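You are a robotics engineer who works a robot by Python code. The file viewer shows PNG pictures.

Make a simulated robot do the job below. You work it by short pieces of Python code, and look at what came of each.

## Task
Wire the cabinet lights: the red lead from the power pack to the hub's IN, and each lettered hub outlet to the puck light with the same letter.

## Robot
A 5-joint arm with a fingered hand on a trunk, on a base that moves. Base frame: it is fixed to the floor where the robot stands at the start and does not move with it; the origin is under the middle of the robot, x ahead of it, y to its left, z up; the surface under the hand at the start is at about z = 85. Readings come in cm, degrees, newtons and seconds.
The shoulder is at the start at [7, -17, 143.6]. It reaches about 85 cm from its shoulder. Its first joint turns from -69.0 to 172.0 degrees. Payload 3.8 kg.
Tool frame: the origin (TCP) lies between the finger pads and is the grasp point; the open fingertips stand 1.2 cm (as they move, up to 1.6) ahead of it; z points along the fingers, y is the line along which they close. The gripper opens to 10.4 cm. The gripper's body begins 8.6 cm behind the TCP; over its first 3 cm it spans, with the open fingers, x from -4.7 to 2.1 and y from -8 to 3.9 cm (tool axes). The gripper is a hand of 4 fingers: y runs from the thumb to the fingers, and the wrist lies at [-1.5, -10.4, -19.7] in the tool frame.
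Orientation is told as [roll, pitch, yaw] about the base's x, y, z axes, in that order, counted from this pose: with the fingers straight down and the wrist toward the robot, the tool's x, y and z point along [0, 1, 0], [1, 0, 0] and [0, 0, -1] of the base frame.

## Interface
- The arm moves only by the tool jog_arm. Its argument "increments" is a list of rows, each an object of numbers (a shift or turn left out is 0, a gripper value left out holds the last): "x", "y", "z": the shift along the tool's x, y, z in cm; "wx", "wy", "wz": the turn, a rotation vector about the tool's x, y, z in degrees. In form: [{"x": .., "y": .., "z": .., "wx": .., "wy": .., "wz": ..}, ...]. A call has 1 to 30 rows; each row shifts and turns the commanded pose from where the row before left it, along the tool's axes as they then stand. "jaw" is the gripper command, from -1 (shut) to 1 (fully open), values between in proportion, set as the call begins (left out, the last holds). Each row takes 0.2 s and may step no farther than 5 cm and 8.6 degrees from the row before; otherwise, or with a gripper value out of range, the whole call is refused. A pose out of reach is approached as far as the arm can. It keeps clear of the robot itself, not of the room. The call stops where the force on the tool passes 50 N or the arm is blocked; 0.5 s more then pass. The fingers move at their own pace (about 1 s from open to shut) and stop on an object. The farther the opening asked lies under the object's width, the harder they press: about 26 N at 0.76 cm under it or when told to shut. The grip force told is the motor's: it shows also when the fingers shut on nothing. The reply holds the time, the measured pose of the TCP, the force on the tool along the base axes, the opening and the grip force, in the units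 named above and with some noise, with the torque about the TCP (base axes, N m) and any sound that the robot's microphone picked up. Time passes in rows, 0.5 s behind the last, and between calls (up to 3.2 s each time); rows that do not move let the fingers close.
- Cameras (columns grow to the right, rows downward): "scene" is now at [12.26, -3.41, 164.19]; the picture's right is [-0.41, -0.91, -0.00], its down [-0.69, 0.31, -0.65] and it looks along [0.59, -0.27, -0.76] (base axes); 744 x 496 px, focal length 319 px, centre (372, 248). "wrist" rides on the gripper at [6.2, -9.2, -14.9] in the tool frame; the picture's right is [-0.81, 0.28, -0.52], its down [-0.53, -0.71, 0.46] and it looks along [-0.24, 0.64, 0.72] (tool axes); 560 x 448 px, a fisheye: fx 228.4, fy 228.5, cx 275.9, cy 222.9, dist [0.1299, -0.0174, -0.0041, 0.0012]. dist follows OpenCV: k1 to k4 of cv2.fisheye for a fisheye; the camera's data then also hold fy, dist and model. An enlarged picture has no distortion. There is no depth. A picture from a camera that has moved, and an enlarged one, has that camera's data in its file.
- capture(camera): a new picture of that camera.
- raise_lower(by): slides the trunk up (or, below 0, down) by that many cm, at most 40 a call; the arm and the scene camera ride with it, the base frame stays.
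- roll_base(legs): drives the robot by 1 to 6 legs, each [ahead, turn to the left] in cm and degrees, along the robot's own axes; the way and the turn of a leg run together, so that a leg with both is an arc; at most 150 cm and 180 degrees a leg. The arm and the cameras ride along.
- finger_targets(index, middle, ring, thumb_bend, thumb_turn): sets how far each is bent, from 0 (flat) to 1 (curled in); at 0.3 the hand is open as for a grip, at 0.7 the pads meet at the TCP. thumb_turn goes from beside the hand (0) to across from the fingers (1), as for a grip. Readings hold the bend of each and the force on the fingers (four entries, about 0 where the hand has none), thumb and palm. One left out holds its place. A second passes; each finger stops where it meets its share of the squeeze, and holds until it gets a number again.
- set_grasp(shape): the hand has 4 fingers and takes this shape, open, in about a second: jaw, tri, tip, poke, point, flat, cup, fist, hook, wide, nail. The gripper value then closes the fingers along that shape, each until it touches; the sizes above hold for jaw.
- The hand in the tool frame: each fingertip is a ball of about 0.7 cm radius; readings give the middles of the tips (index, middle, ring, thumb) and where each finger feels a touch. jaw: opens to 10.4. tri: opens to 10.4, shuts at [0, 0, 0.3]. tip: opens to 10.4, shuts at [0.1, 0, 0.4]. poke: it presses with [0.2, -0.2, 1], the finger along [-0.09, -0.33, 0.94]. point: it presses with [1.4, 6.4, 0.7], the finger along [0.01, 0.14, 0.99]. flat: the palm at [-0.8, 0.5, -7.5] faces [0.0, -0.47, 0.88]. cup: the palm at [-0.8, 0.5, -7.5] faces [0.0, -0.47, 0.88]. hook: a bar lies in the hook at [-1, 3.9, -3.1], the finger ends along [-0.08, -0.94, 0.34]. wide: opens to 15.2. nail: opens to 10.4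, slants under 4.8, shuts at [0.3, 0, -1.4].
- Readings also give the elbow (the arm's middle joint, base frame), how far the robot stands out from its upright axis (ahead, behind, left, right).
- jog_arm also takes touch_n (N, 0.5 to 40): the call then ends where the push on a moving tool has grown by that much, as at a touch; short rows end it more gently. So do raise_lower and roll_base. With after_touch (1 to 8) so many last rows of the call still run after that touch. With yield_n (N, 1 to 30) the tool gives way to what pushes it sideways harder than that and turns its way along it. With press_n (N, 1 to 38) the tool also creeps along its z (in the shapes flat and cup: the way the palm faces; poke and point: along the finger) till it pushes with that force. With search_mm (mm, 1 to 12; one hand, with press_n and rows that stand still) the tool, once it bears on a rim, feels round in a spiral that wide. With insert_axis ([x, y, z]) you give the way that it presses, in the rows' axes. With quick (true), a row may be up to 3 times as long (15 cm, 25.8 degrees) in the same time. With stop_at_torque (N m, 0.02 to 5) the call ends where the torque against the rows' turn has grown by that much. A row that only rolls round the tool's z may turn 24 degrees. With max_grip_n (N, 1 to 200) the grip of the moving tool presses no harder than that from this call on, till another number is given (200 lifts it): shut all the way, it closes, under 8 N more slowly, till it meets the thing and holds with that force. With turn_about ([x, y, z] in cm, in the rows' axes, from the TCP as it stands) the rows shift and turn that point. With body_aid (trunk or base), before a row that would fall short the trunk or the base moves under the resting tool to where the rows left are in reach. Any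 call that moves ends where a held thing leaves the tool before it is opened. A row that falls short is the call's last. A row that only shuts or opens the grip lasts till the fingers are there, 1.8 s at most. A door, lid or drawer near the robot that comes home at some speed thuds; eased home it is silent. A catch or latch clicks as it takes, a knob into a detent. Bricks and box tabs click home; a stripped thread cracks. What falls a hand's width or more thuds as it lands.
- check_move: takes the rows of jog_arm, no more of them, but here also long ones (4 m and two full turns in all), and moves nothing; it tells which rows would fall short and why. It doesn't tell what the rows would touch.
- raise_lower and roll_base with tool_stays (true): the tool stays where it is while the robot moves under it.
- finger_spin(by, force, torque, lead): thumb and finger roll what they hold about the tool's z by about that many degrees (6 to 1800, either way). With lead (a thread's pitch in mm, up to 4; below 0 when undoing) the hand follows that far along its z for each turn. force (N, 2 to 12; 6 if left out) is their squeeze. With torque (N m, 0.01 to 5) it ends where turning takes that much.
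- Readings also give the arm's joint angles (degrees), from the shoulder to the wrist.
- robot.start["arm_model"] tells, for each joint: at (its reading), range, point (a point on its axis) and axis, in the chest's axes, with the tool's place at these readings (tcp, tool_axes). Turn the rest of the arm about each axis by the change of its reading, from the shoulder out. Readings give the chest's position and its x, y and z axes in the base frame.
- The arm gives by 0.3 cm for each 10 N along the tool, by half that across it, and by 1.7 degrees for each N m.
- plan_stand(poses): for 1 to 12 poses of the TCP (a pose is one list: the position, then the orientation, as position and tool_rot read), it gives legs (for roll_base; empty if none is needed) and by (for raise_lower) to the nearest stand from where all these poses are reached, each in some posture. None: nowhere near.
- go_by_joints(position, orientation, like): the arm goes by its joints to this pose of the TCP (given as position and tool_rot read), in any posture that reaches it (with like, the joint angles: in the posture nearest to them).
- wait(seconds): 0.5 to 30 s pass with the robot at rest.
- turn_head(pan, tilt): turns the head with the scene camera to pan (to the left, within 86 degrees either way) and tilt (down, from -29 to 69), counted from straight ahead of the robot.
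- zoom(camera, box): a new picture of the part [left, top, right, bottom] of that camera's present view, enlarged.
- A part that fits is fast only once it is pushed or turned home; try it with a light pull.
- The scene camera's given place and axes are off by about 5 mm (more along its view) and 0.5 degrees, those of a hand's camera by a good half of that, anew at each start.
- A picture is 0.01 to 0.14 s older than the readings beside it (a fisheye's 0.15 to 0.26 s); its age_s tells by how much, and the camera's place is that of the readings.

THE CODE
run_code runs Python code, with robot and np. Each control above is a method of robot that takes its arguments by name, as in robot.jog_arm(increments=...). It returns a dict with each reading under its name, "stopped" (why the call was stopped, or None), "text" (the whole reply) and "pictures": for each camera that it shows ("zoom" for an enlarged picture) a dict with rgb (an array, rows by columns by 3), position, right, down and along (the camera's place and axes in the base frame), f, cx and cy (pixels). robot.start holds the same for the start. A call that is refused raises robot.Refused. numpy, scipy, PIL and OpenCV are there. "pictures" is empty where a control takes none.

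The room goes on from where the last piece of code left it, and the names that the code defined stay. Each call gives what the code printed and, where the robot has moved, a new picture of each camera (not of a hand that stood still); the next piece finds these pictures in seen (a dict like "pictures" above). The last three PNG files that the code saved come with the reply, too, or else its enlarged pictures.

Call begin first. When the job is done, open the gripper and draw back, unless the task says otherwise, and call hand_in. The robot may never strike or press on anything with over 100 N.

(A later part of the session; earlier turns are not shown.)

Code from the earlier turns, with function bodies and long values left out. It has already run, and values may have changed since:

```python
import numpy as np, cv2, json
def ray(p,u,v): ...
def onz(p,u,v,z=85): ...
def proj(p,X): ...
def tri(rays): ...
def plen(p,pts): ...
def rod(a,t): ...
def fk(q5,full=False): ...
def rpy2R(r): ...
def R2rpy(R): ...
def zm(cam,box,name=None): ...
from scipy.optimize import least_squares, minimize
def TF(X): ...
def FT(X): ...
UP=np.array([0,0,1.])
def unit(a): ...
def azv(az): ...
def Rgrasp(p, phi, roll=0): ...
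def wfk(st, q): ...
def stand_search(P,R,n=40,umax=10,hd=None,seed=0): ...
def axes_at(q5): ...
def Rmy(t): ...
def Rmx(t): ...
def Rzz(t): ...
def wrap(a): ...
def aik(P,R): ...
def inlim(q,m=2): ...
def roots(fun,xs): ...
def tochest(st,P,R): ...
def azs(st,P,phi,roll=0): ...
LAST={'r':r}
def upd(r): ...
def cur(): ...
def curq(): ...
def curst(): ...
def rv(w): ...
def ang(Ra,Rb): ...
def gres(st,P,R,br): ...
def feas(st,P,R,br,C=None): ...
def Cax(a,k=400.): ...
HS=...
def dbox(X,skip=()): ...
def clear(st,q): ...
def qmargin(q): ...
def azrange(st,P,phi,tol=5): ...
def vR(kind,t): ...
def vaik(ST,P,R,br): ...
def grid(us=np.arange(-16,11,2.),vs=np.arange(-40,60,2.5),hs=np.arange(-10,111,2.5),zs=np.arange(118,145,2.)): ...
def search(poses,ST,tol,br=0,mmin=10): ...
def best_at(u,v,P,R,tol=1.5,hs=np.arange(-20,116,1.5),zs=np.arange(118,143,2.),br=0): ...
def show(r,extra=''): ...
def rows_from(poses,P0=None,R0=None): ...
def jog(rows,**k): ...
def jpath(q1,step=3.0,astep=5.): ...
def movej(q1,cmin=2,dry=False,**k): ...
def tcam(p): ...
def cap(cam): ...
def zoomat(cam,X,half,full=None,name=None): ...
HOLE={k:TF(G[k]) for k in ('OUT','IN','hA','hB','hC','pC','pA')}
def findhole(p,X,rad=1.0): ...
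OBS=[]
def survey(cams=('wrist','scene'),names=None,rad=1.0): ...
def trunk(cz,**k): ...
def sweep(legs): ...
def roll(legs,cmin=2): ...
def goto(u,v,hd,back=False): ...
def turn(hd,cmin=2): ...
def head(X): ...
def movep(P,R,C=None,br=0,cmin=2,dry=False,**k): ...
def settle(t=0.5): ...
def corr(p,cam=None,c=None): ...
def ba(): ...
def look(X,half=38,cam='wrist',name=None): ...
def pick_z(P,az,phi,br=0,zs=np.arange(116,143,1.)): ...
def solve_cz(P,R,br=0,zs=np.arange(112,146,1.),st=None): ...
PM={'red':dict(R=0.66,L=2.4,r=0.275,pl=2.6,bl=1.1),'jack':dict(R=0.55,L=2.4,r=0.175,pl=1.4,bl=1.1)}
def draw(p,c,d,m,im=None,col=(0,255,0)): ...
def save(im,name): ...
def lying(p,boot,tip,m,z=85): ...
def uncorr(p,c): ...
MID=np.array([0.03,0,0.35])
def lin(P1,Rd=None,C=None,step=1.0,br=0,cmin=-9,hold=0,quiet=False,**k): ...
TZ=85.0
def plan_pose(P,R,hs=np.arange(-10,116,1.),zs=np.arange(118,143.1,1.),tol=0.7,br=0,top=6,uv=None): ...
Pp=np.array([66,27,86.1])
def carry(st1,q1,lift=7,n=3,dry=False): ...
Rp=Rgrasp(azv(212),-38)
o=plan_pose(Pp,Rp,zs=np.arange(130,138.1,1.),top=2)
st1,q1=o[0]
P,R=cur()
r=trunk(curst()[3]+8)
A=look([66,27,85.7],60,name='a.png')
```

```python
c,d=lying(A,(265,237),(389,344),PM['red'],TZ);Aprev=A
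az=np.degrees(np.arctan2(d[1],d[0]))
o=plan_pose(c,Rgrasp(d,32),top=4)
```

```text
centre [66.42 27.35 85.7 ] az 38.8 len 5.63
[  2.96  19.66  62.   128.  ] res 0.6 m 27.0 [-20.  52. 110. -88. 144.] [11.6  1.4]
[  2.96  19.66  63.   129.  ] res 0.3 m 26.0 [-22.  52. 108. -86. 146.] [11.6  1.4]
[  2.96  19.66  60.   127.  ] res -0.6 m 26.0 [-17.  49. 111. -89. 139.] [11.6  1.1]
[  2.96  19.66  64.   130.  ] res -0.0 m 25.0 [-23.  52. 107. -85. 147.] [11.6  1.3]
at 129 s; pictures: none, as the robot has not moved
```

```python
st1,q1=o[1]
r=movej(q1);turn(st1[2]);trunk(st1[3]+6);settle()
A=look(c,45,name='a.png')
B=look(c,62,'scene',name='b.png')
```

```text
movej n 37 clear [19.55 10.03] zmin 92.7 end [ 65.63  32.75 101.89]
 P [ 65.73  32.85 101.71] F [0.3 0.  0.2] open 2.62 grip 0.1 q [-21.  51. 108. -86. 145.] stop: None 
sweep clear [27.62 17.32] to [  2.94  19.65  63.   145.04]
now [  2.81  19.9   63.07 144.92] None
at 141 s; pictures: scene, wrist, a.png, b.png
```

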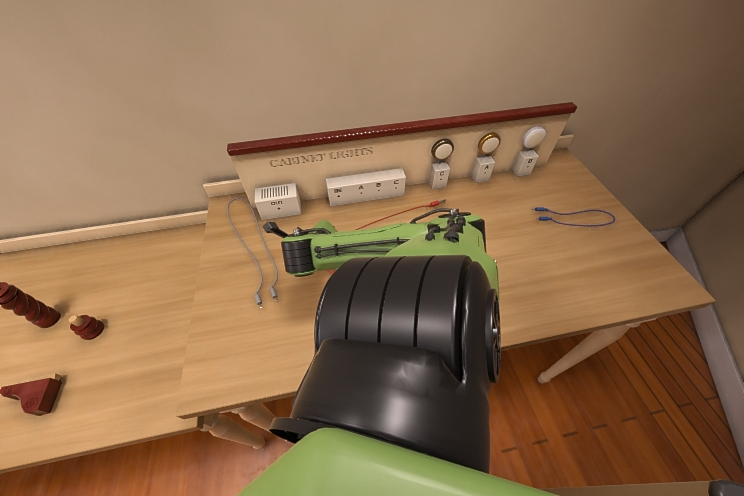

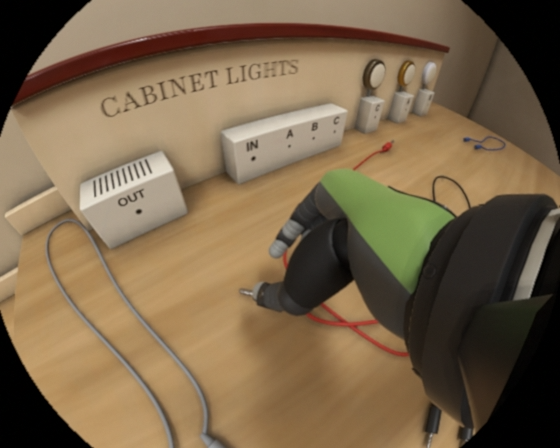

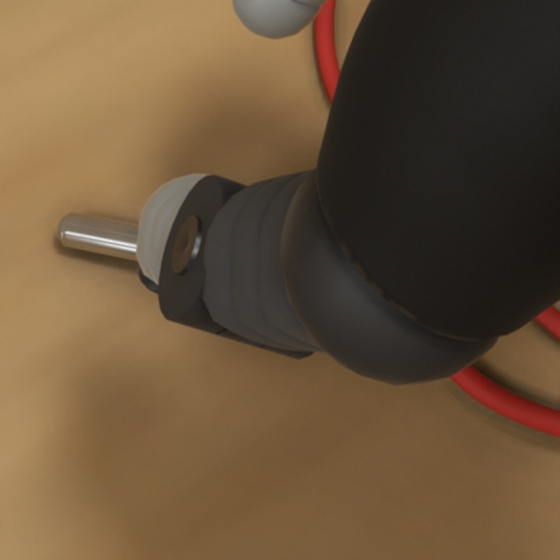

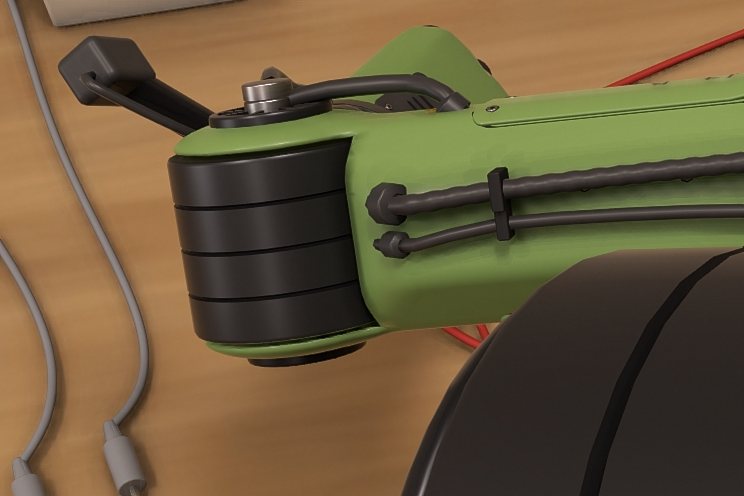

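```python
r=jog([{}]*5,jaw=1);settle()
A=look(c,45,name='a.png')
survey(('wrist',))
```

```text
wrist IN on face: [85.61 18.12 88.54] off [ 0.21 -0.12] area 0.41
wrist hA on face: [85.37 11.26 88.65] off [ 0.39 -0.22] area 0.15
wrist hB on face: [85.31  5.82 88.66] off [ 0.45 -0.23] area 0.15
wrist hC on face: [85.26  0.39 88.66] off [ 0.52 -0.24] area 0.15
at 145 s; pictures: scene, wrist, a.png, survey.png
```

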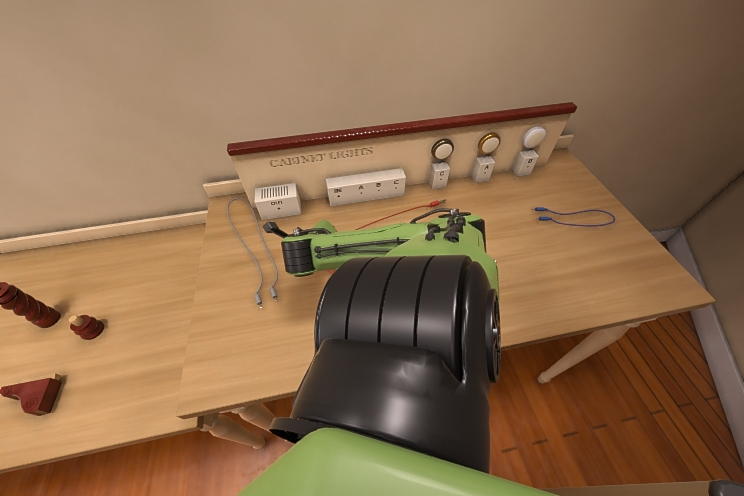

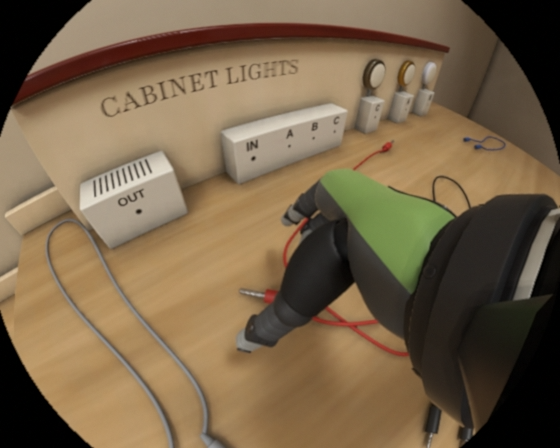

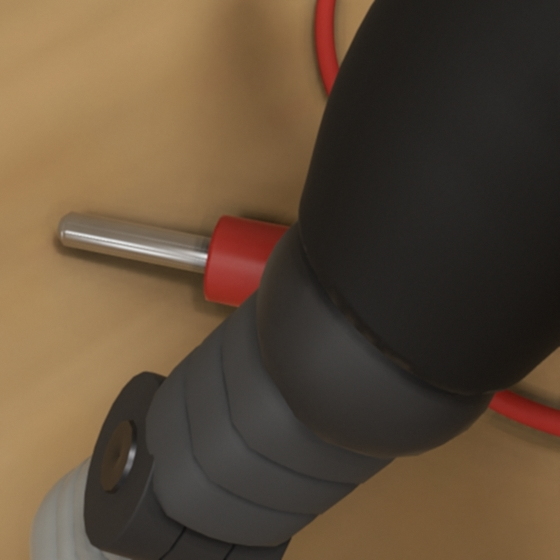

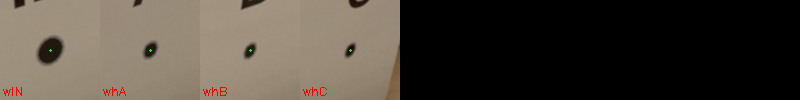

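```python
def sco(m): return dict(tip=m['L']/2+m['pl'],front=m['L']/2,back=-m['L']/2,boot=-m['L']/2-m['bl'])
def fitplug(obs,m,c0,d0,zprior=None):
    S=sco(m)
    def f(x):
        d=azv(x[3])*np.cos(np.radians(x[4]))+UP*np.sin(np.radians(x[4]));res=[]
        for p,pts in obs:
            for k,uv in pts.items():
                o,rr=ray(p,*uv);res+=list(np.cross(x[:3]+d*S[k]-o,rr))
        if zprior is not None: res+=[(x[2]-zprior)*3,x[4]*0.1]
        return res
    s=least_squares(f,np.r_[c0,np.degrees(np.arctan2(d0[1],d0[0])),np.degrees(np.arcsin(d0[2]))]);x=s.x
    print('fit c',x[:3],'az %.1f el %.1f rms %.3f'%(x[3],x[4],np.sqrt(np.mean(s.fun**2))))
    return x[:3],azv(x[3])*np.cos(np.radians(x[4]))+UP*np.sin(np.radians(x[4]))
P,R=cur()
r=movep(P-d*4.5+[0,0,1],R);settle()
A2=look(c,45,name='b.png')
```

```text
dev 0.9 q [-32.  56. 117. -89. 155.]
movej n 3 clear [17.71  7.42] zmin 91.8 end [63.06 24.75 92.89]
 P [62.94 24.79 92.87] F [0.4 0.5 0.1] open 9.75 grip 0.0 q [-32.  57. 117. -89. 156.] stop: None
at 149 s; pictures: scene, wrist, b.png
```

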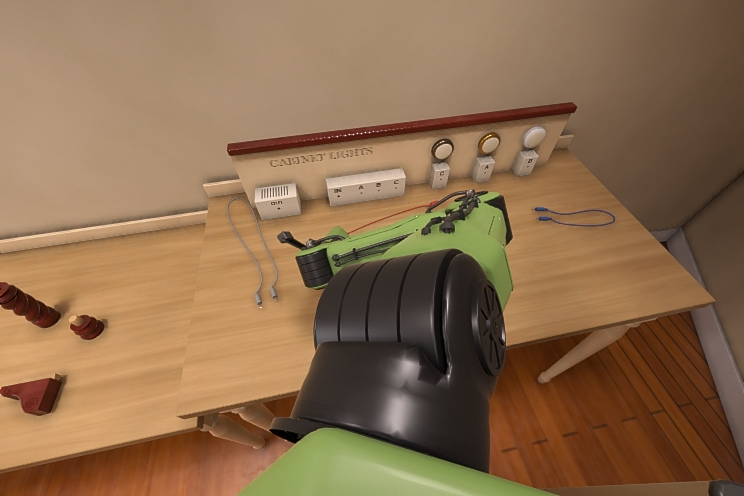

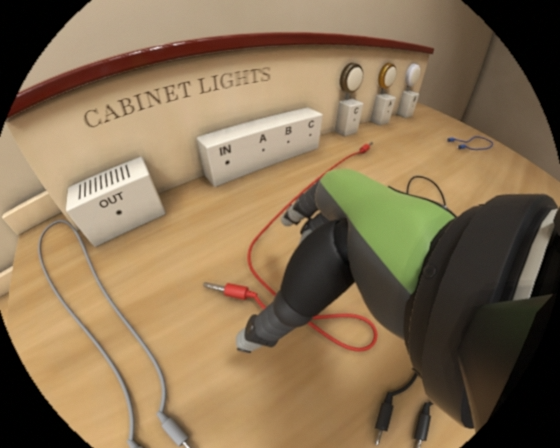

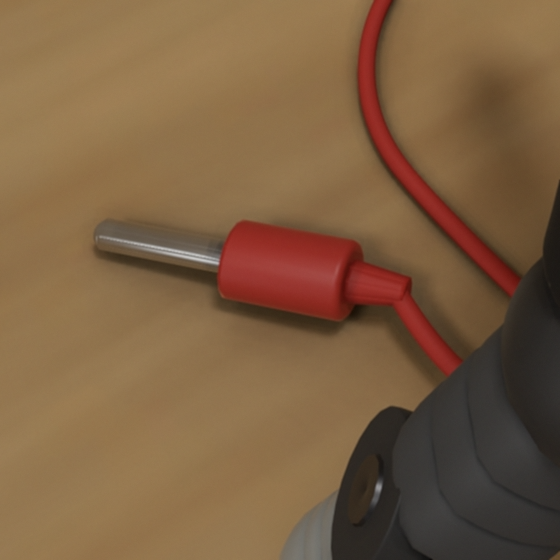

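```python
c,d=fitplug([(A,dict(tip=(60,230),front=(216,257))),(A2,dict(tip=(96,235),front=(231,258),back=(349,280),boot=(407,289))),(Aprev,dict(boot=(265,237),back=(293,259),tip=(390,345)))],PM['red'],c,d)
save(np.hstack([draw(p,c,d,PM['red']) for p in (A,A2,Aprev)]),'a.png')
fitplug([(A,dict(tip=(60,230),front=(216,257))),(A2,dict(tip=(96,235),front=(231,258),back=(349,280),boot=(407,289)))],PM['red'],c,d)
```

```text
fit c [66.35 27.21 85.88] az 41.4 el -5.3 rms 0.029
fit c [66.19 27.27 86.2 ] az 41.1 el -5.8 rms 0.029
at 149 s; pictures: a.png
```

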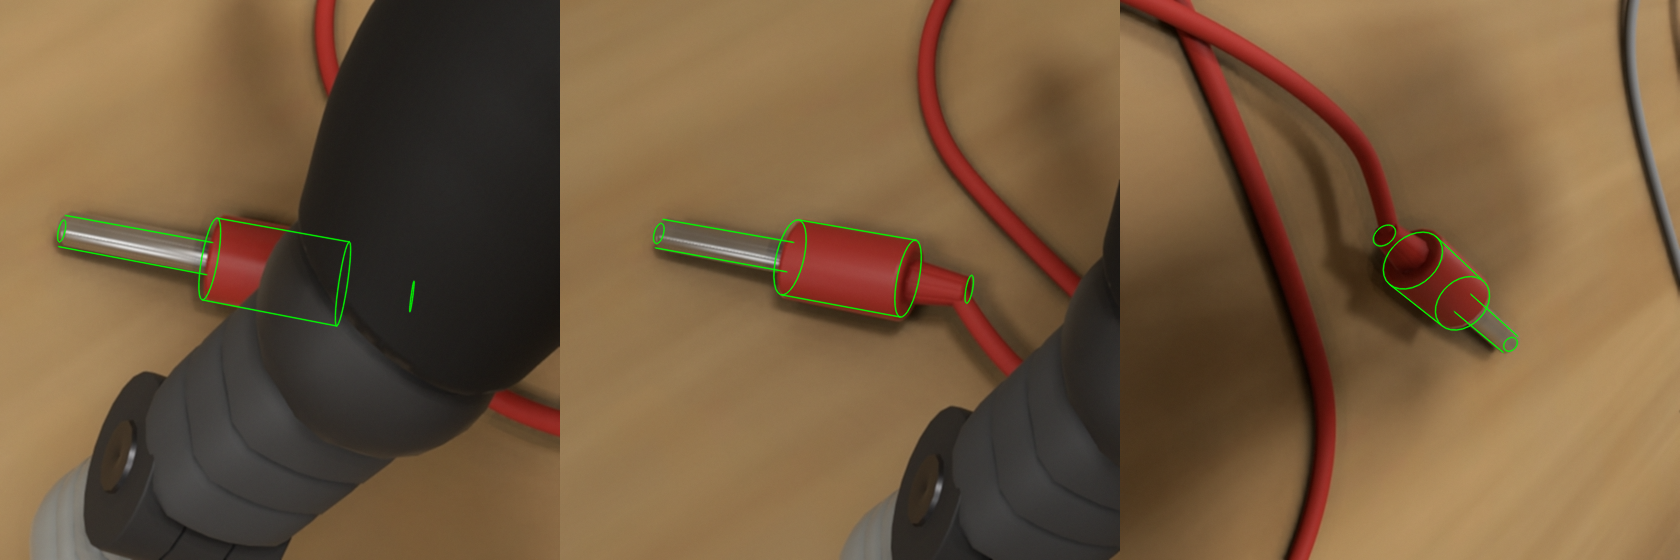

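```python
def approach(c,d,phi=32,back=0.2,h=2.0,flip=False,jaw=-0.5):
    dh=unit([d[0],d[1],0]);Rg=Rgrasp(-dh if flip else dh,phi);Pg=c-dh*back-Rg@MID;Pg[2]=TZ+0.8-(Rg@MID)[2]
    s=solve_cz(Pg,Rg);print('cz',[(round(a,1),b.round(0)) for a,b in s])
    cz,q=min(s,key=lambda t:abs(t[0]+6-curst()[3]))
    if curst()[3]<cz+4: trunk(cz+4)
    jog([{}]*4,jaw=jaw)
    movej(q);trunk(cz+h);settle()
    lin(Pg+[0,0,curst()[3]-cz],Rg,C=Cax(Rg[:,1],10))
    return Pg,Rg
def descend(Pg,Rg):
    r=trunk(curst()[3]-(cur()[0][2]-Pg[2]-0.55),touch_n=4);show(r)
    if r['stopped']: return r
    r=lin(Pg+[0,0,-0.4],Rg,C=Cax(Rg[:,1],10),step=0.07,touch_n=2.2);print(r['finger forces'],r.get('touch'));return r
Pg,Rg=approach(c,d)
r=descend(Pg,Rg);print(Pg)
A=look(c,50);save(draw(A,c,d,PM['red']),'a.png')
```

```text
cz [(130.1, array([-25.,  53., 109., -83., 147.]))]
movej n 3 clear [17.02  6.66] zmin 91.1 end [66.03 26.93 91.09]
 P [66.01 26.7  91.07] F [ 0.4 -0.7  0.1] open 2.53 grip 0.1 q [-25.  53. 109. -83. 147.] stop: None 
dev 0.4 cl [14.3  4. ] P [66.1  26.93 88.42] F [-0.2 -0.3  0.3] open 2.53 grip 0.0 q [-25.  53. 109. -82. 147.] stop: None 
 P [66.17 26.98 86.48] F [ 0.1  0.5 -0.5] open 2.53 grip 0.1 q [-25.  53. 109. -83. 148.] stop: None 
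dev 0.1 cl [11.8  1.3] P [66.06 26.89 86.15] F [0.5 0.4 1.5] open 2.62 grip 0.0 q [-25.  53. 108. -83. 147.] stop: stopped in row 6: the force on the tool changed by as much as was asked; the commanded pose now lies on the row's line, as far along as the tool got 
[0.3, 0.0, 0.0, 0.0, 0.9, 0.0] [None, None, None, [-0.46, -2.17, 1.09]]
[66.04 26.94 86.08]
at 160 s; pictures: scene, wrist, a.png
```

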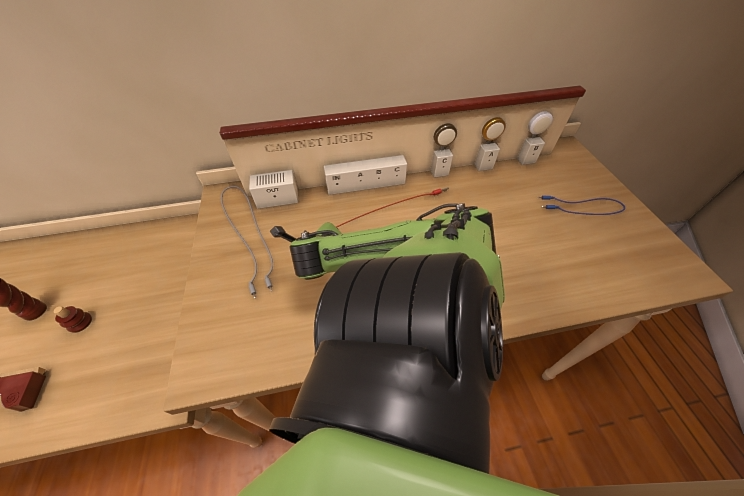

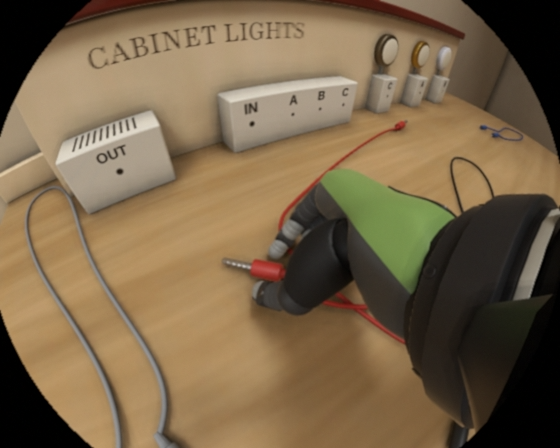

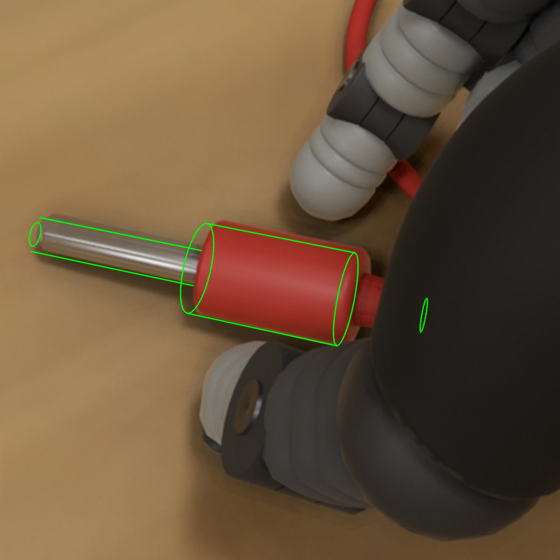

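```python
def fing(r): print('   tips',r['fingertips'][0],r['fingertips'][3],'ff',r['finger forces'],'touch',r.get('touch'))
P,R=cur();r=lin(P-unit([d[0],d[1],0])*0.15,R,step=0.2)
r=jog([{}]*8,jaw=-1,max_grip_n=200);show(r);fing(r)
A=look(cur()[0],50,name='a.png')
r=trunk(curst()[3]+5);r=settle(1);show(r);fing(r)
A=look(cur()[0]+d*1.5,45,name='b.png')
```

```text
dev 0.1 cl [12.1  1.8] P [65.98 26.81 86.3 ] F [ 1.3 -0.5  2.9] open 2.36 grip 0.1 q [-25.  53. 109. -83. 147.] stop: None 
 P [65.91 26.85 86.17] F [-0.2  0.4  0.9] open 0.99 grip 11.7 q [-25.  53. 109. -83. 147.] stop: None 
   tips [0.17, 1.19, 0.46] [0.12, -1.15, 0.36] ff [11.2, 0.0, 0.1, 0.1, 11.2, 0.1] touch [[0.18, 0.77, 0.43], None, None, [0.07, -0.71, 0.3]]
 P [65.89 26.9  91.16] F [-0.1  0.1 -0.1] open 0.94 grip 11.7 q [-25.  53. 109. -83. 147.] stop: None 
   tips [0.17, 1.19, 0.46] [0.15, -1.2, 0.32] ff [10.7, 0.1, 0.0, 0.1, 10.7, 0.0] touch [[0.18, 0.79, 0.41], None, None, [0.21, -0.75, 0.35]]
at 166 s; pictures: scene, wrist, a.png, b.png
```

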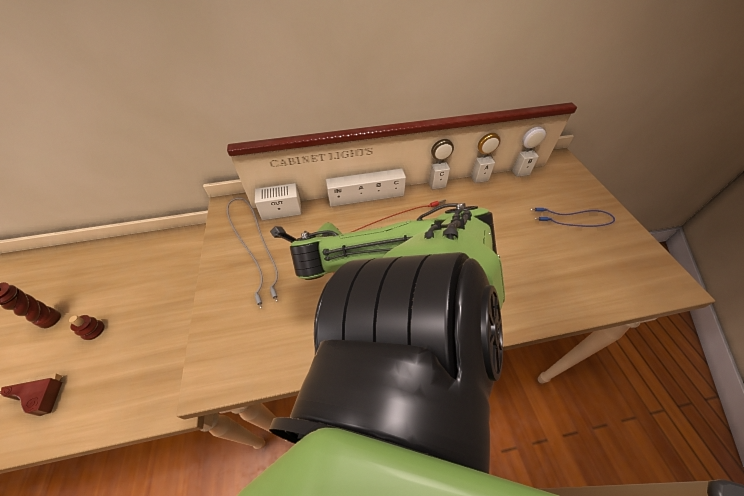

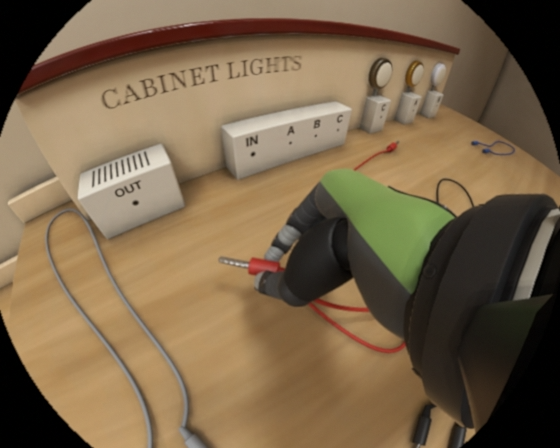

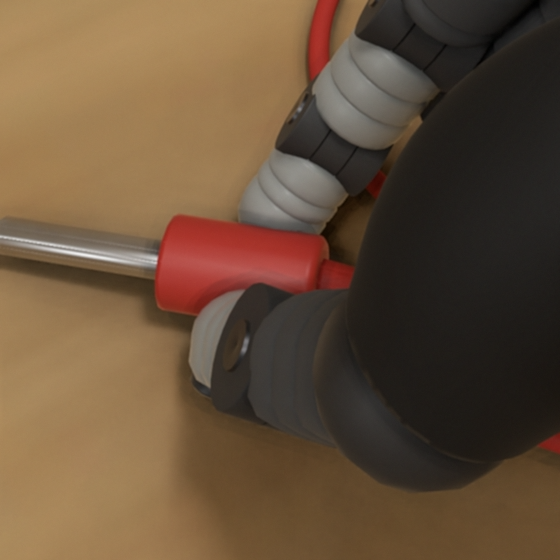

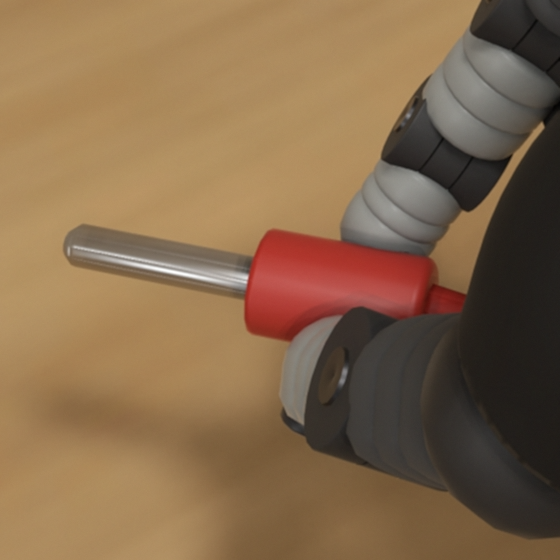

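```python
def ttool(p):
    P,R=p['tool'];q=dict(p);q['position']=R.T@(p['position']-P)
    for k in ('right','down','along'): q[k]=R.T@p[k]
    return q
def fithand(obs,m,ct,c0=None,d0=None,wperp=0.0):
    S=sco(m)
    def f(x):
        d=unit([np.cos(x[3]),x[4],np.sin(x[3])]);res=[]
        for p,pts in obs:
            pt=ttool(p)
            for k,uv in pts.items():
                o,rr=ray(pt,*uv);res+=list(np.cross(x[:3]+d*S[k]-o,rr)*(1 if p['cam']=='wrist' else 0.5))
        res+=[(x[1]-ct[1])*0.5]+list(np.cross(x[:3]-ct,d)*0.15)+[x[4]*wperp]
        return res
    s=least_squares(f,np.r_[ct,np.radians(35),0]);x=s.x;d=unit([np.cos(x[3]),x[4],np.sin(x[3])])
    print('in hand c',x[:3],'phi %.1f side %.1f rms %.3f'%(np.degrees(x[3]),np.degrees(np.arcsin(d[1])),np.sqrt(np.mean(s.fun**2))))
    return x[:3],d
obsW=(A,dict(tip=(66,245),front=(261,279),back=(424,305)))
ch,dh=fithand([obsW],PM['red'],np.array([0.19,0.02,0.38]))
ch,dh=fithand([obsW],PM['red'],np.array([0.19,0.02,0.38]),wperp=1)
save(draw(ttool(A),ch,dh,PM['red']),'a.png')
def Rins(dh,roll,ax=(1,0,0)):
    phi=np.degrees(np.arctan2(dh[2],dh[0]));R=Rgrasp(ax,phi,roll);a=R@dh;w=np.cross(a,unit(ax))
    return rv(unit(w)*np.arcsin(np.linalg.norm(w)))@R if np.linalg.norm(w)>1e-9 else R
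def segd(X,a,b):
    t=np.clip((X-a)@(b-a)/((b-a)@(b-a)),0,1);return np.linalg.norm(X-a-t*(b-a))
def vis(st,q,X):
    P,R,pts=wfk(st,q);cam=np.array([st[0],st[1],st[3]+20.5])+Rzz(np.radians(st[2]))@[7,0,0]+6*unit((X-[st[0],st[1],0])*[1,1,0]);m=[]
    for c,rr in HS+[([0.1,-1.2,0.3],0.75),([0.1,-2.4,-0.8],0.95),([0.1,1.3,0.3],0.75),([0.2,2.4,-1.4],0.9)]: m.append(segd(P+R@np.array(c),X,cam)-rr)
    for t in np.linspace(0,1,9):
        m.append(segd(pts[1]+t*(pts[2]-pts[1]),X,cam)-7);m.append(segd(pts[2]+t*(pts[3]-pts[2]),X,cam)-5.5)
    return min(m)
def ins_opts(H,ch,dh,m,hs=range(10,90,10),zs=range(120,146,6),uv=None):
    st=curst();uv=st[:2] if uv is None else uv
    for hd in hs:
        for cz in zs:
            s=np.array([uv[0],uv[1],hd,cz]);out=[]
            for gap in (m['pl']+0.5,0):
                def fun(ro):
                    R=Rins(dh,ro);return tochest(s,H-np.array([gap+m['L']/2,0,0])-R@ch,R)
                out.append([o for o in roots(fun,np.arange(-70,40,10.)) if o[2]==0])
            if out[0] and out[1]:
                (r0,q0,_),(r1,q1,_)=out[0][0],out[1][0]
                print(hd,cz,'roll %.0f->%.0f'%(r0,r1),q1.round(0),'m',round(min(qmargin(q0),qmargin(q1))),'cl',np.round(clear(s,q1),1),'vis tip %.1f front %.1f'%(vis(s,q0,H-[0.5,0,0]),vis(s,q0,H-[0.5+m['pl'],0,0])))
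ins_opts(HOLE['IN'],ch,dh,PM['red'])
```

```text
in hand c [0.54 0.08 0.28] phi 35.2 side -3.3 rms 0.026
in hand c [0.56 0.06 0.25] phi 36.1 side -2.6 rms 0.029
10 120 roll -49->-48 [ 61.   1.  36. -71. 126.] m 23 cl [11.3  1.5] vis tip -0.2 front 0.3
20 120 roll -42->-43 [ 53.  11.  53. -80. 128.] m 27 cl [10.3  1.8] vis tip -1.1 front -0.6
20 126 roll -43->-43 [ 51.  11.  43. -70. 129.] m 33 cl [11.3  1.8] vis tip -1.3 front -0.9
20 132 roll -43->-44 [ 55.  10.  23. -53. 129.] m 21 cl [11.3  1.7] vis tip -1.6 front -1.1
30 120 roll -34->-35 [ 46.  22.  62. -87. 131.] m 21 cl [8.3 2.2] vis tip -2.6 front -2.2
30 126 roll -35->-36 [ 44.  21.  55. -77. 132.] m 31 cl [11.3  2.1] vis tip -3.1 front -2.4
30 132 roll -36->-37 [ 44.  20.  43. -65. 133.] m 36 cl [11.3  2.1] vis tip -3.0 front -2.7
40 120 roll -24->-26 [ 39.  33.  68. -93. 134.] m 16 cl [7.8 2.2] vis tip -4.1 front -4.2
40 126 roll -25->-27 [ 36.  32.  62. -83. 136.] m 26 cl [11.3  2.2] vis tip -4.4 front -4.0
40 132 roll -27->-29 [ 35.  30.  51. -72. 138.] m 31 cl [11.3  2.2] vis tip -5.2 front -3.9
40 138 roll -30->-32 [ 39.  28.  34. -56. 139.] m 30 cl [11.3  2.2] vis tip -4.5 front -4.3
50 120 roll -11->-14 [ 30.  44.  71. -97. 137.] m 12 cl [8.4 2. ] vis tip -3.9 front -3.8
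50 126 roll -13->-16 [ 27.  42.  64. -88. 141.] m 21 cl [11.3  2. ] vis tip -3.8 front -4.4
50 132 roll -17->-19 [ 26.  39.  55. -77. 143.] m 25 cl [11.3  2.1] vis tip -3.6 front -4.7
50 138 roll -20->-23 [ 29.  36.  40. -62. 145.] m 23 cl [11.3  2.1] vis tip -3.7 front -4.8
60 120 roll 5->1 [  18.   55.   70. -101.  141.] m 7 cl [10.2  1.8] vis tip -2.1 front -2.6
60 126 roll 1->-2 [ 17.  51.  63. -92. 145.] m 16 cl [11.3  1.8] vis tip -2.1 front -2.8
60 132 roll -4->-7 [ 17.  47.  54. -81. 148.] m 20 cl [11.4  1.9] vis tip -1.9 front -3.1
60 138 roll -9->-12 [ 20.  44.  40. -66. 150.] m 17 cl [11.3  2. ] vis tip -2.1 front -3.3
70 120 roll 23->18 [   5.   62.   65. -103.  144.] m 4 cl [8.5 2.2] vis tip -0.8 front -1.1
70 126 roll 17->13 [  6.  57.  58. -95. 148.] m 13 cl [9.2 2. ] vis tip -0.5 front -1.3
70 132 roll 10->6 [  8.  53.  48. -83. 152.] m 17 cl [10.1  1.9] vis tip -0.5 front -1.5
70 138 roll 3->-1 [ 14.  49.  33. -68. 154.] m 14 cl [11.2  1.8] vis tip -0.8 front -2.0
80 132 roll 24->18 [  2.  56.  36. -82. 154.] m 15 cl [8.5 2.2] vis tip -1.2 front -1.6
at 166 s; pictures: a.png
```

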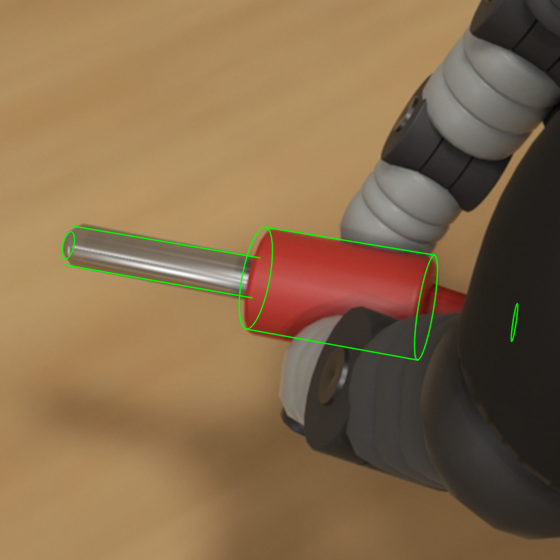

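```python
def ins_pose(st,H,gap,ch,dh,m,ro0=None,ax=(1,0,0)):
    """pose with pin tip 'gap' cm in front of H"""
    def fun0(ro):
        R=Rins(dh,ro,ax);return H-unit(ax)*(gap+m['pl']+m['L']/2)-R@ch,R
    o=[o for o in roots(lambda ro:tochest(st,*fun0(ro)),np.arange(-75,40,5.)) if o[2]==0]
    ro,q,_=o[0] if ro0 is None else min(o,key=lambda t:abs(t[0]-ro0))
    return (*fun0(ro),q,ro)
def carry_dry(st1,q1,lift,n):
    st0=curst();q0=curq();cz=max(st0[3],min(st1[3]+lift,148.5))
    for t0,t in zip(np.linspace(0,1,n+1),np.linspace(0,1,n+1)[1:]):
        for th in (t0,t):
            s=st0.copy();s[2]+=(st1[2]-st0[2])*th;s[3]=cz;q=q0+(q1-q0)*t;print(round(t,2),wfk(s,q)[0],np.round(clear(s,q),1))
st1=curst();st1[2]=11;st1[3]=121
P,R,q1,ro=ins_pose(st1,HOLE['IN'],5,ch,dh,PM['red']);print(P,q1,ro)
carry_dry(st1,q1,4,4)
```

```text
[76.01 18.06 88.65] [ 41.47   0.54  73.58 -88.39 127.71] -48.88258476674904
0.25 [65.83 34.51 89.02] [16.4  3.9]
0.25 [67.52 19.93 89.02] [16.4  3.9]
0.5 [67.75 32.27 88.79] [13.6  3.1]
0.5 [68.89 17.31 88.79] [13.6  3.1]
0.75 [70.67 33.2  93.03] [14.5  6.7]
0.75 [71.95 17.56 93.03] [14.5  6.7]
1.0 [ 74.53  34.61 102.84] [19.7 12.6]
1.0 [ 76.02  18.06 102.84] [19.7 12.1]
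at 166 s; pictures: none, as the robot has not moved
```

```python
HS0=list(HS)
def held(ch=None,dh=None,m=None):
    HS[:]=HS0
    if ch is not None: HS.append((ch+dh*(m['L']/2+m['pl']),0.3))
held(ch,dh,PM['red'])
trunk(139)
h0=curst()[2];q0=curq()
for t,cz in [(0.25,139),(0.5,139),(0.75,135),(1,126)]:
    r=movej(q0+(q1-q0)*t);assert not r['stopped']
    r=turn(h0+(11-h0)*t);assert not r['stopped']
    if t>0.6: trunk(cz)
r=trunk(121);r=settle();show(r);fing(r)
head(HOLE['IN'])
P,R=cur();X=P+R@(ch+dh*2)
A=look(X,45,name='a.png');B=look(X+[2,0,0],62,'scene',name='b.png')
```

```text
movej n 5 clear [20.12  7.42] zmin 92.8 end [66.06 34.45 92.77]
 P [65.87 34.46 92.7 ] F [-0.   0.5  0.8] open 0.94 grip 11.3 q [ -8.  40. 100. -84. 142.] stop: None 
sweep clear [20.08  7.34] to [  2.81  19.78  50.08 138.88]
now [  2.9   19.67  49.98 138.91] None
movej n 7 clear [17.36  6.72] zmin 92.3 end [67.89 32.01 92.56]
 P [67.92 32.17 92.45] F [-0.1 -0.1  0.1] open 0.94 grip 11.3 q [  8.  27.  91. -86. 137.] stop: None 
sweep clear [17.3   6.75] to [  2.93  19.78  37.05 138.88]
now [  2.95  19.78  37.04 138.88] None
movej n 9 clear [17.1   6.79] zmin 92.5 end [70.83 33.14 96.74]
 P [70.66 33.06 96.46] F [-0.3 -0.4 -1.1] open 0.94 grip 11.6 q [ 25.  14.  82. -86. 132.] stop: None 
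sweep clear [18.13  7.83] to [  2.91  19.75  24.03 138.88]
now [  2.95  19.8   23.94 138.88] None
movej n 9 clear [14.32  6.36] zmin 92.8 end [ 74.55  34.47 102.66]
 P [ 74.6   34.24 102.54] F [-0.1  0.4 -0.4] open 0.93 grip 11.9 q [ 41.   1.  74. -89. 128.] stop: None 
sweep clear [19.51  7.71] to [  2.84  19.76  11.   135.01]
now [  2.83  19.69  11.04 135.01] None
 P [75.9  18.05 88.37] F [0.1 0.2 0. ] open 0.93 grip 11.9 q [ 41.   1.  73. -88. 128.] stop: None 
   tips [0.17, 1.19, 0.46] [0.15, -1.2, 0.32] ff [10.7, 0.0, 0.1, 0.1, 10.6, 0.0] touch [[0.15, 0.8, 0.41], None, None, [0.16, -0.7, 0.32]]
at 186 s; pictures: scene, wrist, a.png, b.png
```

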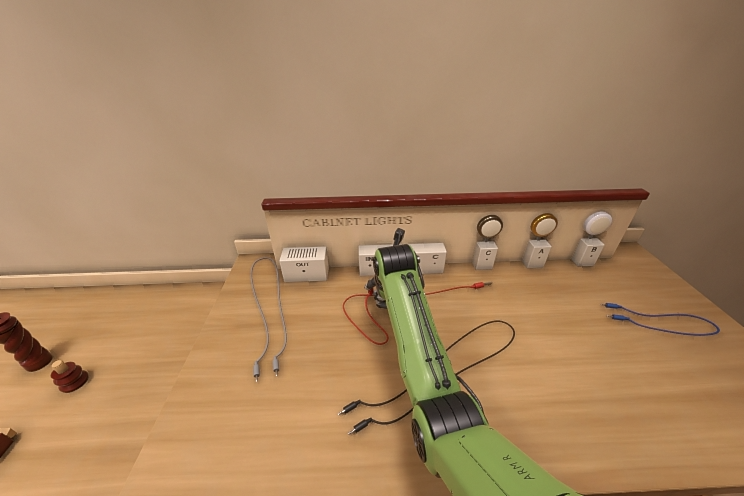

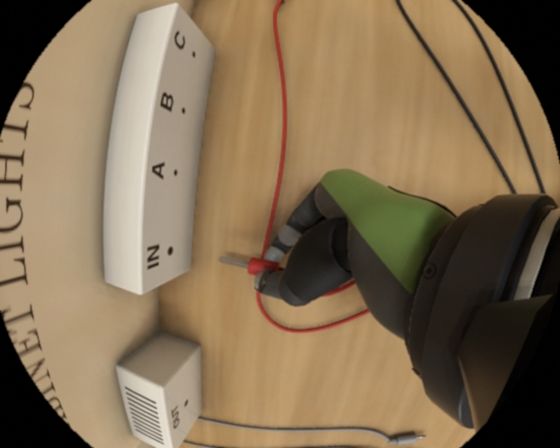

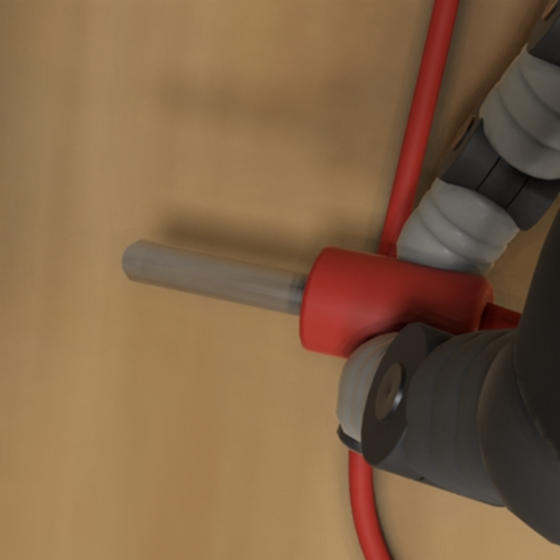

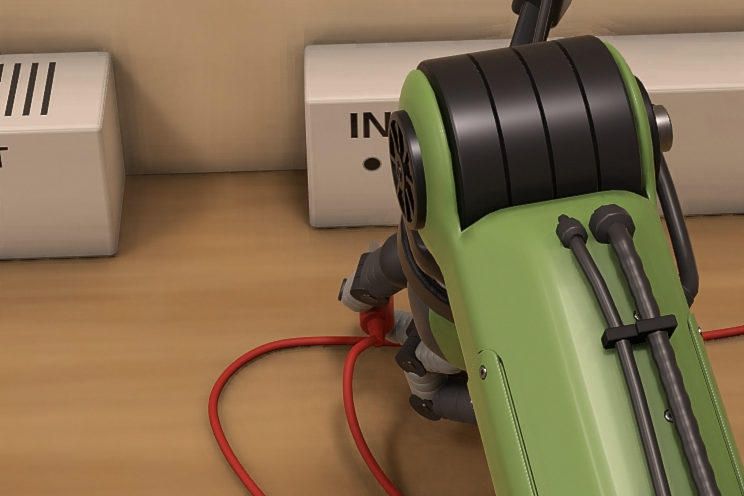

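```python
B=look(X,30,'scene');A=look(P+R@(ch+dh*4.5),62,name='b.png')
u,v=proj(B,X).astype(int);print(u,v,B['f'])
cw,dw=P+R@ch,R@dh
im=cv2.resize(B['rgb'],None,fx=1,fy=1);save(np.hstack([B['rgb'][:,172:572],draw(B,cw,dw,PM['red'])[:,172:572]]),'a.png')
survey(('wrist',),['IN','hA','hB','hC','OUT'])
for o in OBS[-4:]:
    oo,dd=ray(corr(o['p']),*o['uv']);H=HOLE[o['k']];print(o['k'],oo+dd*(H[2]-oo[2])/dd[2]-H)
```

```text
375 243 3954.9
wrist IN on face: [85.61 18.2  88.87] off [0.29 0.21] area 0.39
wrist hA on face: [85.37 11.19 89.09] off [0.32 0.22] area 0.16
wrist hB on face: [85.31  5.77 89.1 ] off [0.4  0.21] area 0.19
wrist hC on face: [85.26  0.34 89.09] off [0.47 0.19] area 0.26
IN [0.01 0.08 0.  ]
hA [0.04 0.01 0.  ]
hB [0.04 0.01 0.  ]
hC [0.04 0.01 0.  ]
at 186 s; pictures: b.png, a.png, survey.png
```

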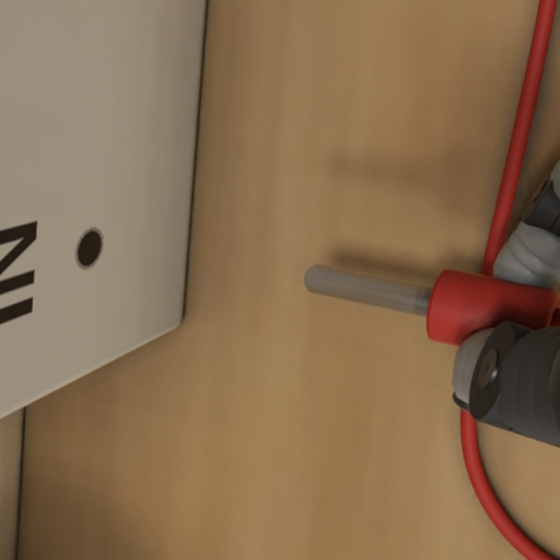

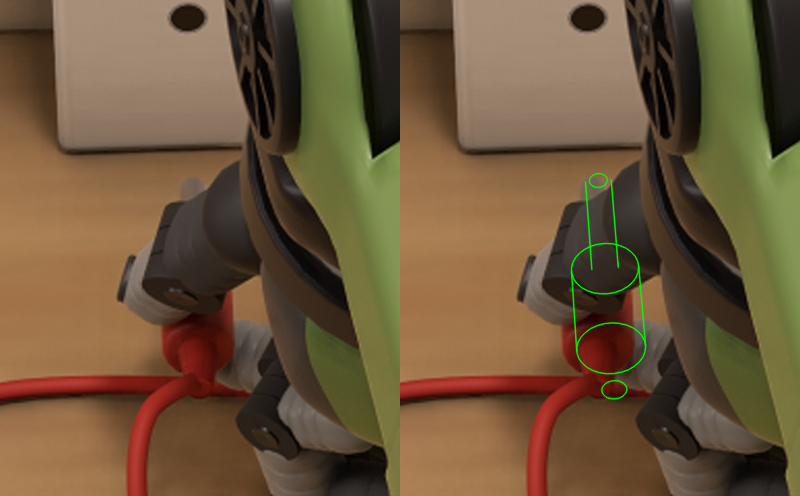

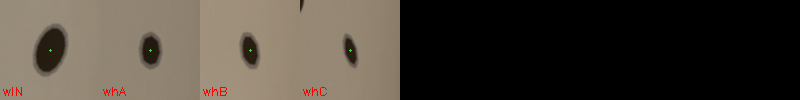

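```python
def tie(p,X,uv):
    """shift the camera so that X is seen at uv"""
    o,dd=ray(p,*uv);e=X-(o+dd*((X-o)@dd));q=dict(p);q['position']=p['position']+e;print('tie',e);return q
Bt=tie(B,HOLE['IN'],(187.5+172,17))
A=look(P+R@(ch+dh*1.5),45,name='a.png')
print(A['f'],proj(ttool(A),ch+dh*4),proj(ttool(A),ch+dh*1.2),proj(ttool(A),ch-dh*1.2),proj(ttool(A),[0.17,1.19,0.46]),proj(ttool(A),[0.15,-1.2,0.32]))
ch2,dh2=fithand([obsW,(Bt,dict(tip=(192+172,185),boot=(200+172,388),back=(198+172,345)))],PM['red'],np.array([0.16,0.04,0.37]))
save(np.hstack([draw(ttool(A),ch2,dh2,PM['red'])[32:528],draw(ttool(Bt),ch2,dh2,PM['red'])[:,172:572]]),'b.png')
```

```text
tie [-0.03 -0.01 -0.04]
1356.9 [111.97 257.65] [299.57 289.86] [469.01 318.94] [420.98 255.89] [377.9  401.38]
in hand c [0.5  0.11 0.44] phi 35.8 side -2.0 rms 0.038
at 186 s; pictures: a.png, b.png
```

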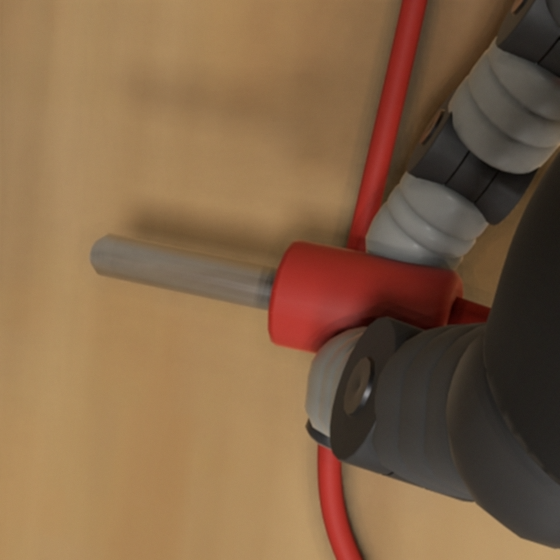

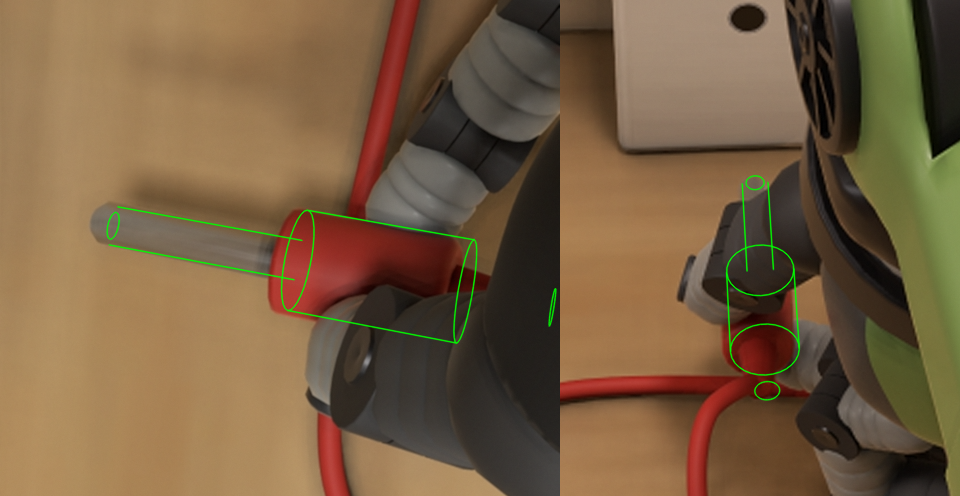

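```python
z=robot.capture(camera='wrist');print(z.keys(),z['text'])
for i in range(5):
    r=settle();p=cap('wrist');P,R=cur()
    zz=tcam(robot.zoom(camera='wrist',box=[210,220,300,310])['pictures']['zoom'])
    Rc=np.array([p['right'],p['down'],p['along']]).T
    print(r['tool_rot'],P,R.T@(p['position']-P),(R.T@p['along']).round(4).tolist(),(Rc.T@zz['along']).round(4).tolist(),zz['f'],zz['cx'],zz['cy'],zz['position']-p['position'])
print(ttool(obsW[0])['position'],ttool(A)['position'])
for q in (obsW[0],A):
    t=ttool(q);print(t['along'].round(4).tolist(),t['right'].round(4).tolist(),t['f'],t['cx'],t['cy'])
```

```text
dict_keys(['stopped', 'text', 'taken', 'pictures']) taken
[32.7, 48.7, -116.3] [75.91 18.05 88.35] [  6.39  -9.19 -14.94] [-0.2439, 0.6442, 0.725] [0.0, -0.0, 1.0001] 1353.6 410.9 17.7 [0. 0. 0.]
[32.7, 48.7, -116.3] [75.9  18.05 88.35] [  6.4   -9.19 -14.93] [-0.2438, 0.6442, 0.725] [-0.0, -0.0001, 1.0001] 1353.6 410.9 17.7 [0. 0. 0.]
[32.7, 48.7, -116.3] [75.9  18.05 88.35] [  6.4   -9.19 -14.93] [-0.2438, 0.6442, 0.725] [-0.0, -0.0001, 1.0001] 1353.6 410.9 17.7 [0. 0. 0.]
[32.7, 48.7, -116.3] [75.9  18.05 88.35] [  6.4   -9.19 -14.93] [-0.2439, 0.6442, 0.725] [0.0, -0.0, 1.0001] 1353.6 410.9 17.7 [0. 0. 0.]
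[32.7, 48.7, -116.3] [75.9  18.05 88.35] [  6.4   -9.19 -14.93] [-0.2439, 0.6442, 0.725] [0.0, -0.0, 1.0001] 1353.6 410.9 17.7 [0. 0. 0.]
[  6.37  -9.04 -15.19] [  6.61  -9.14 -15.16]
[-0.2516, 0.6486, 0.7184] [-0.8079, 0.268, -0.5249] 1356.9 411.6 23.1
[-0.2525, 0.6474, 0.7192] [-0.8084, 0.2674, -0.5244] 1356.9 436.7 35.5
at 188 s; pictures: scene, wrist, 319_zoom.png, 322_zoom.png, 325_zoom.png
```

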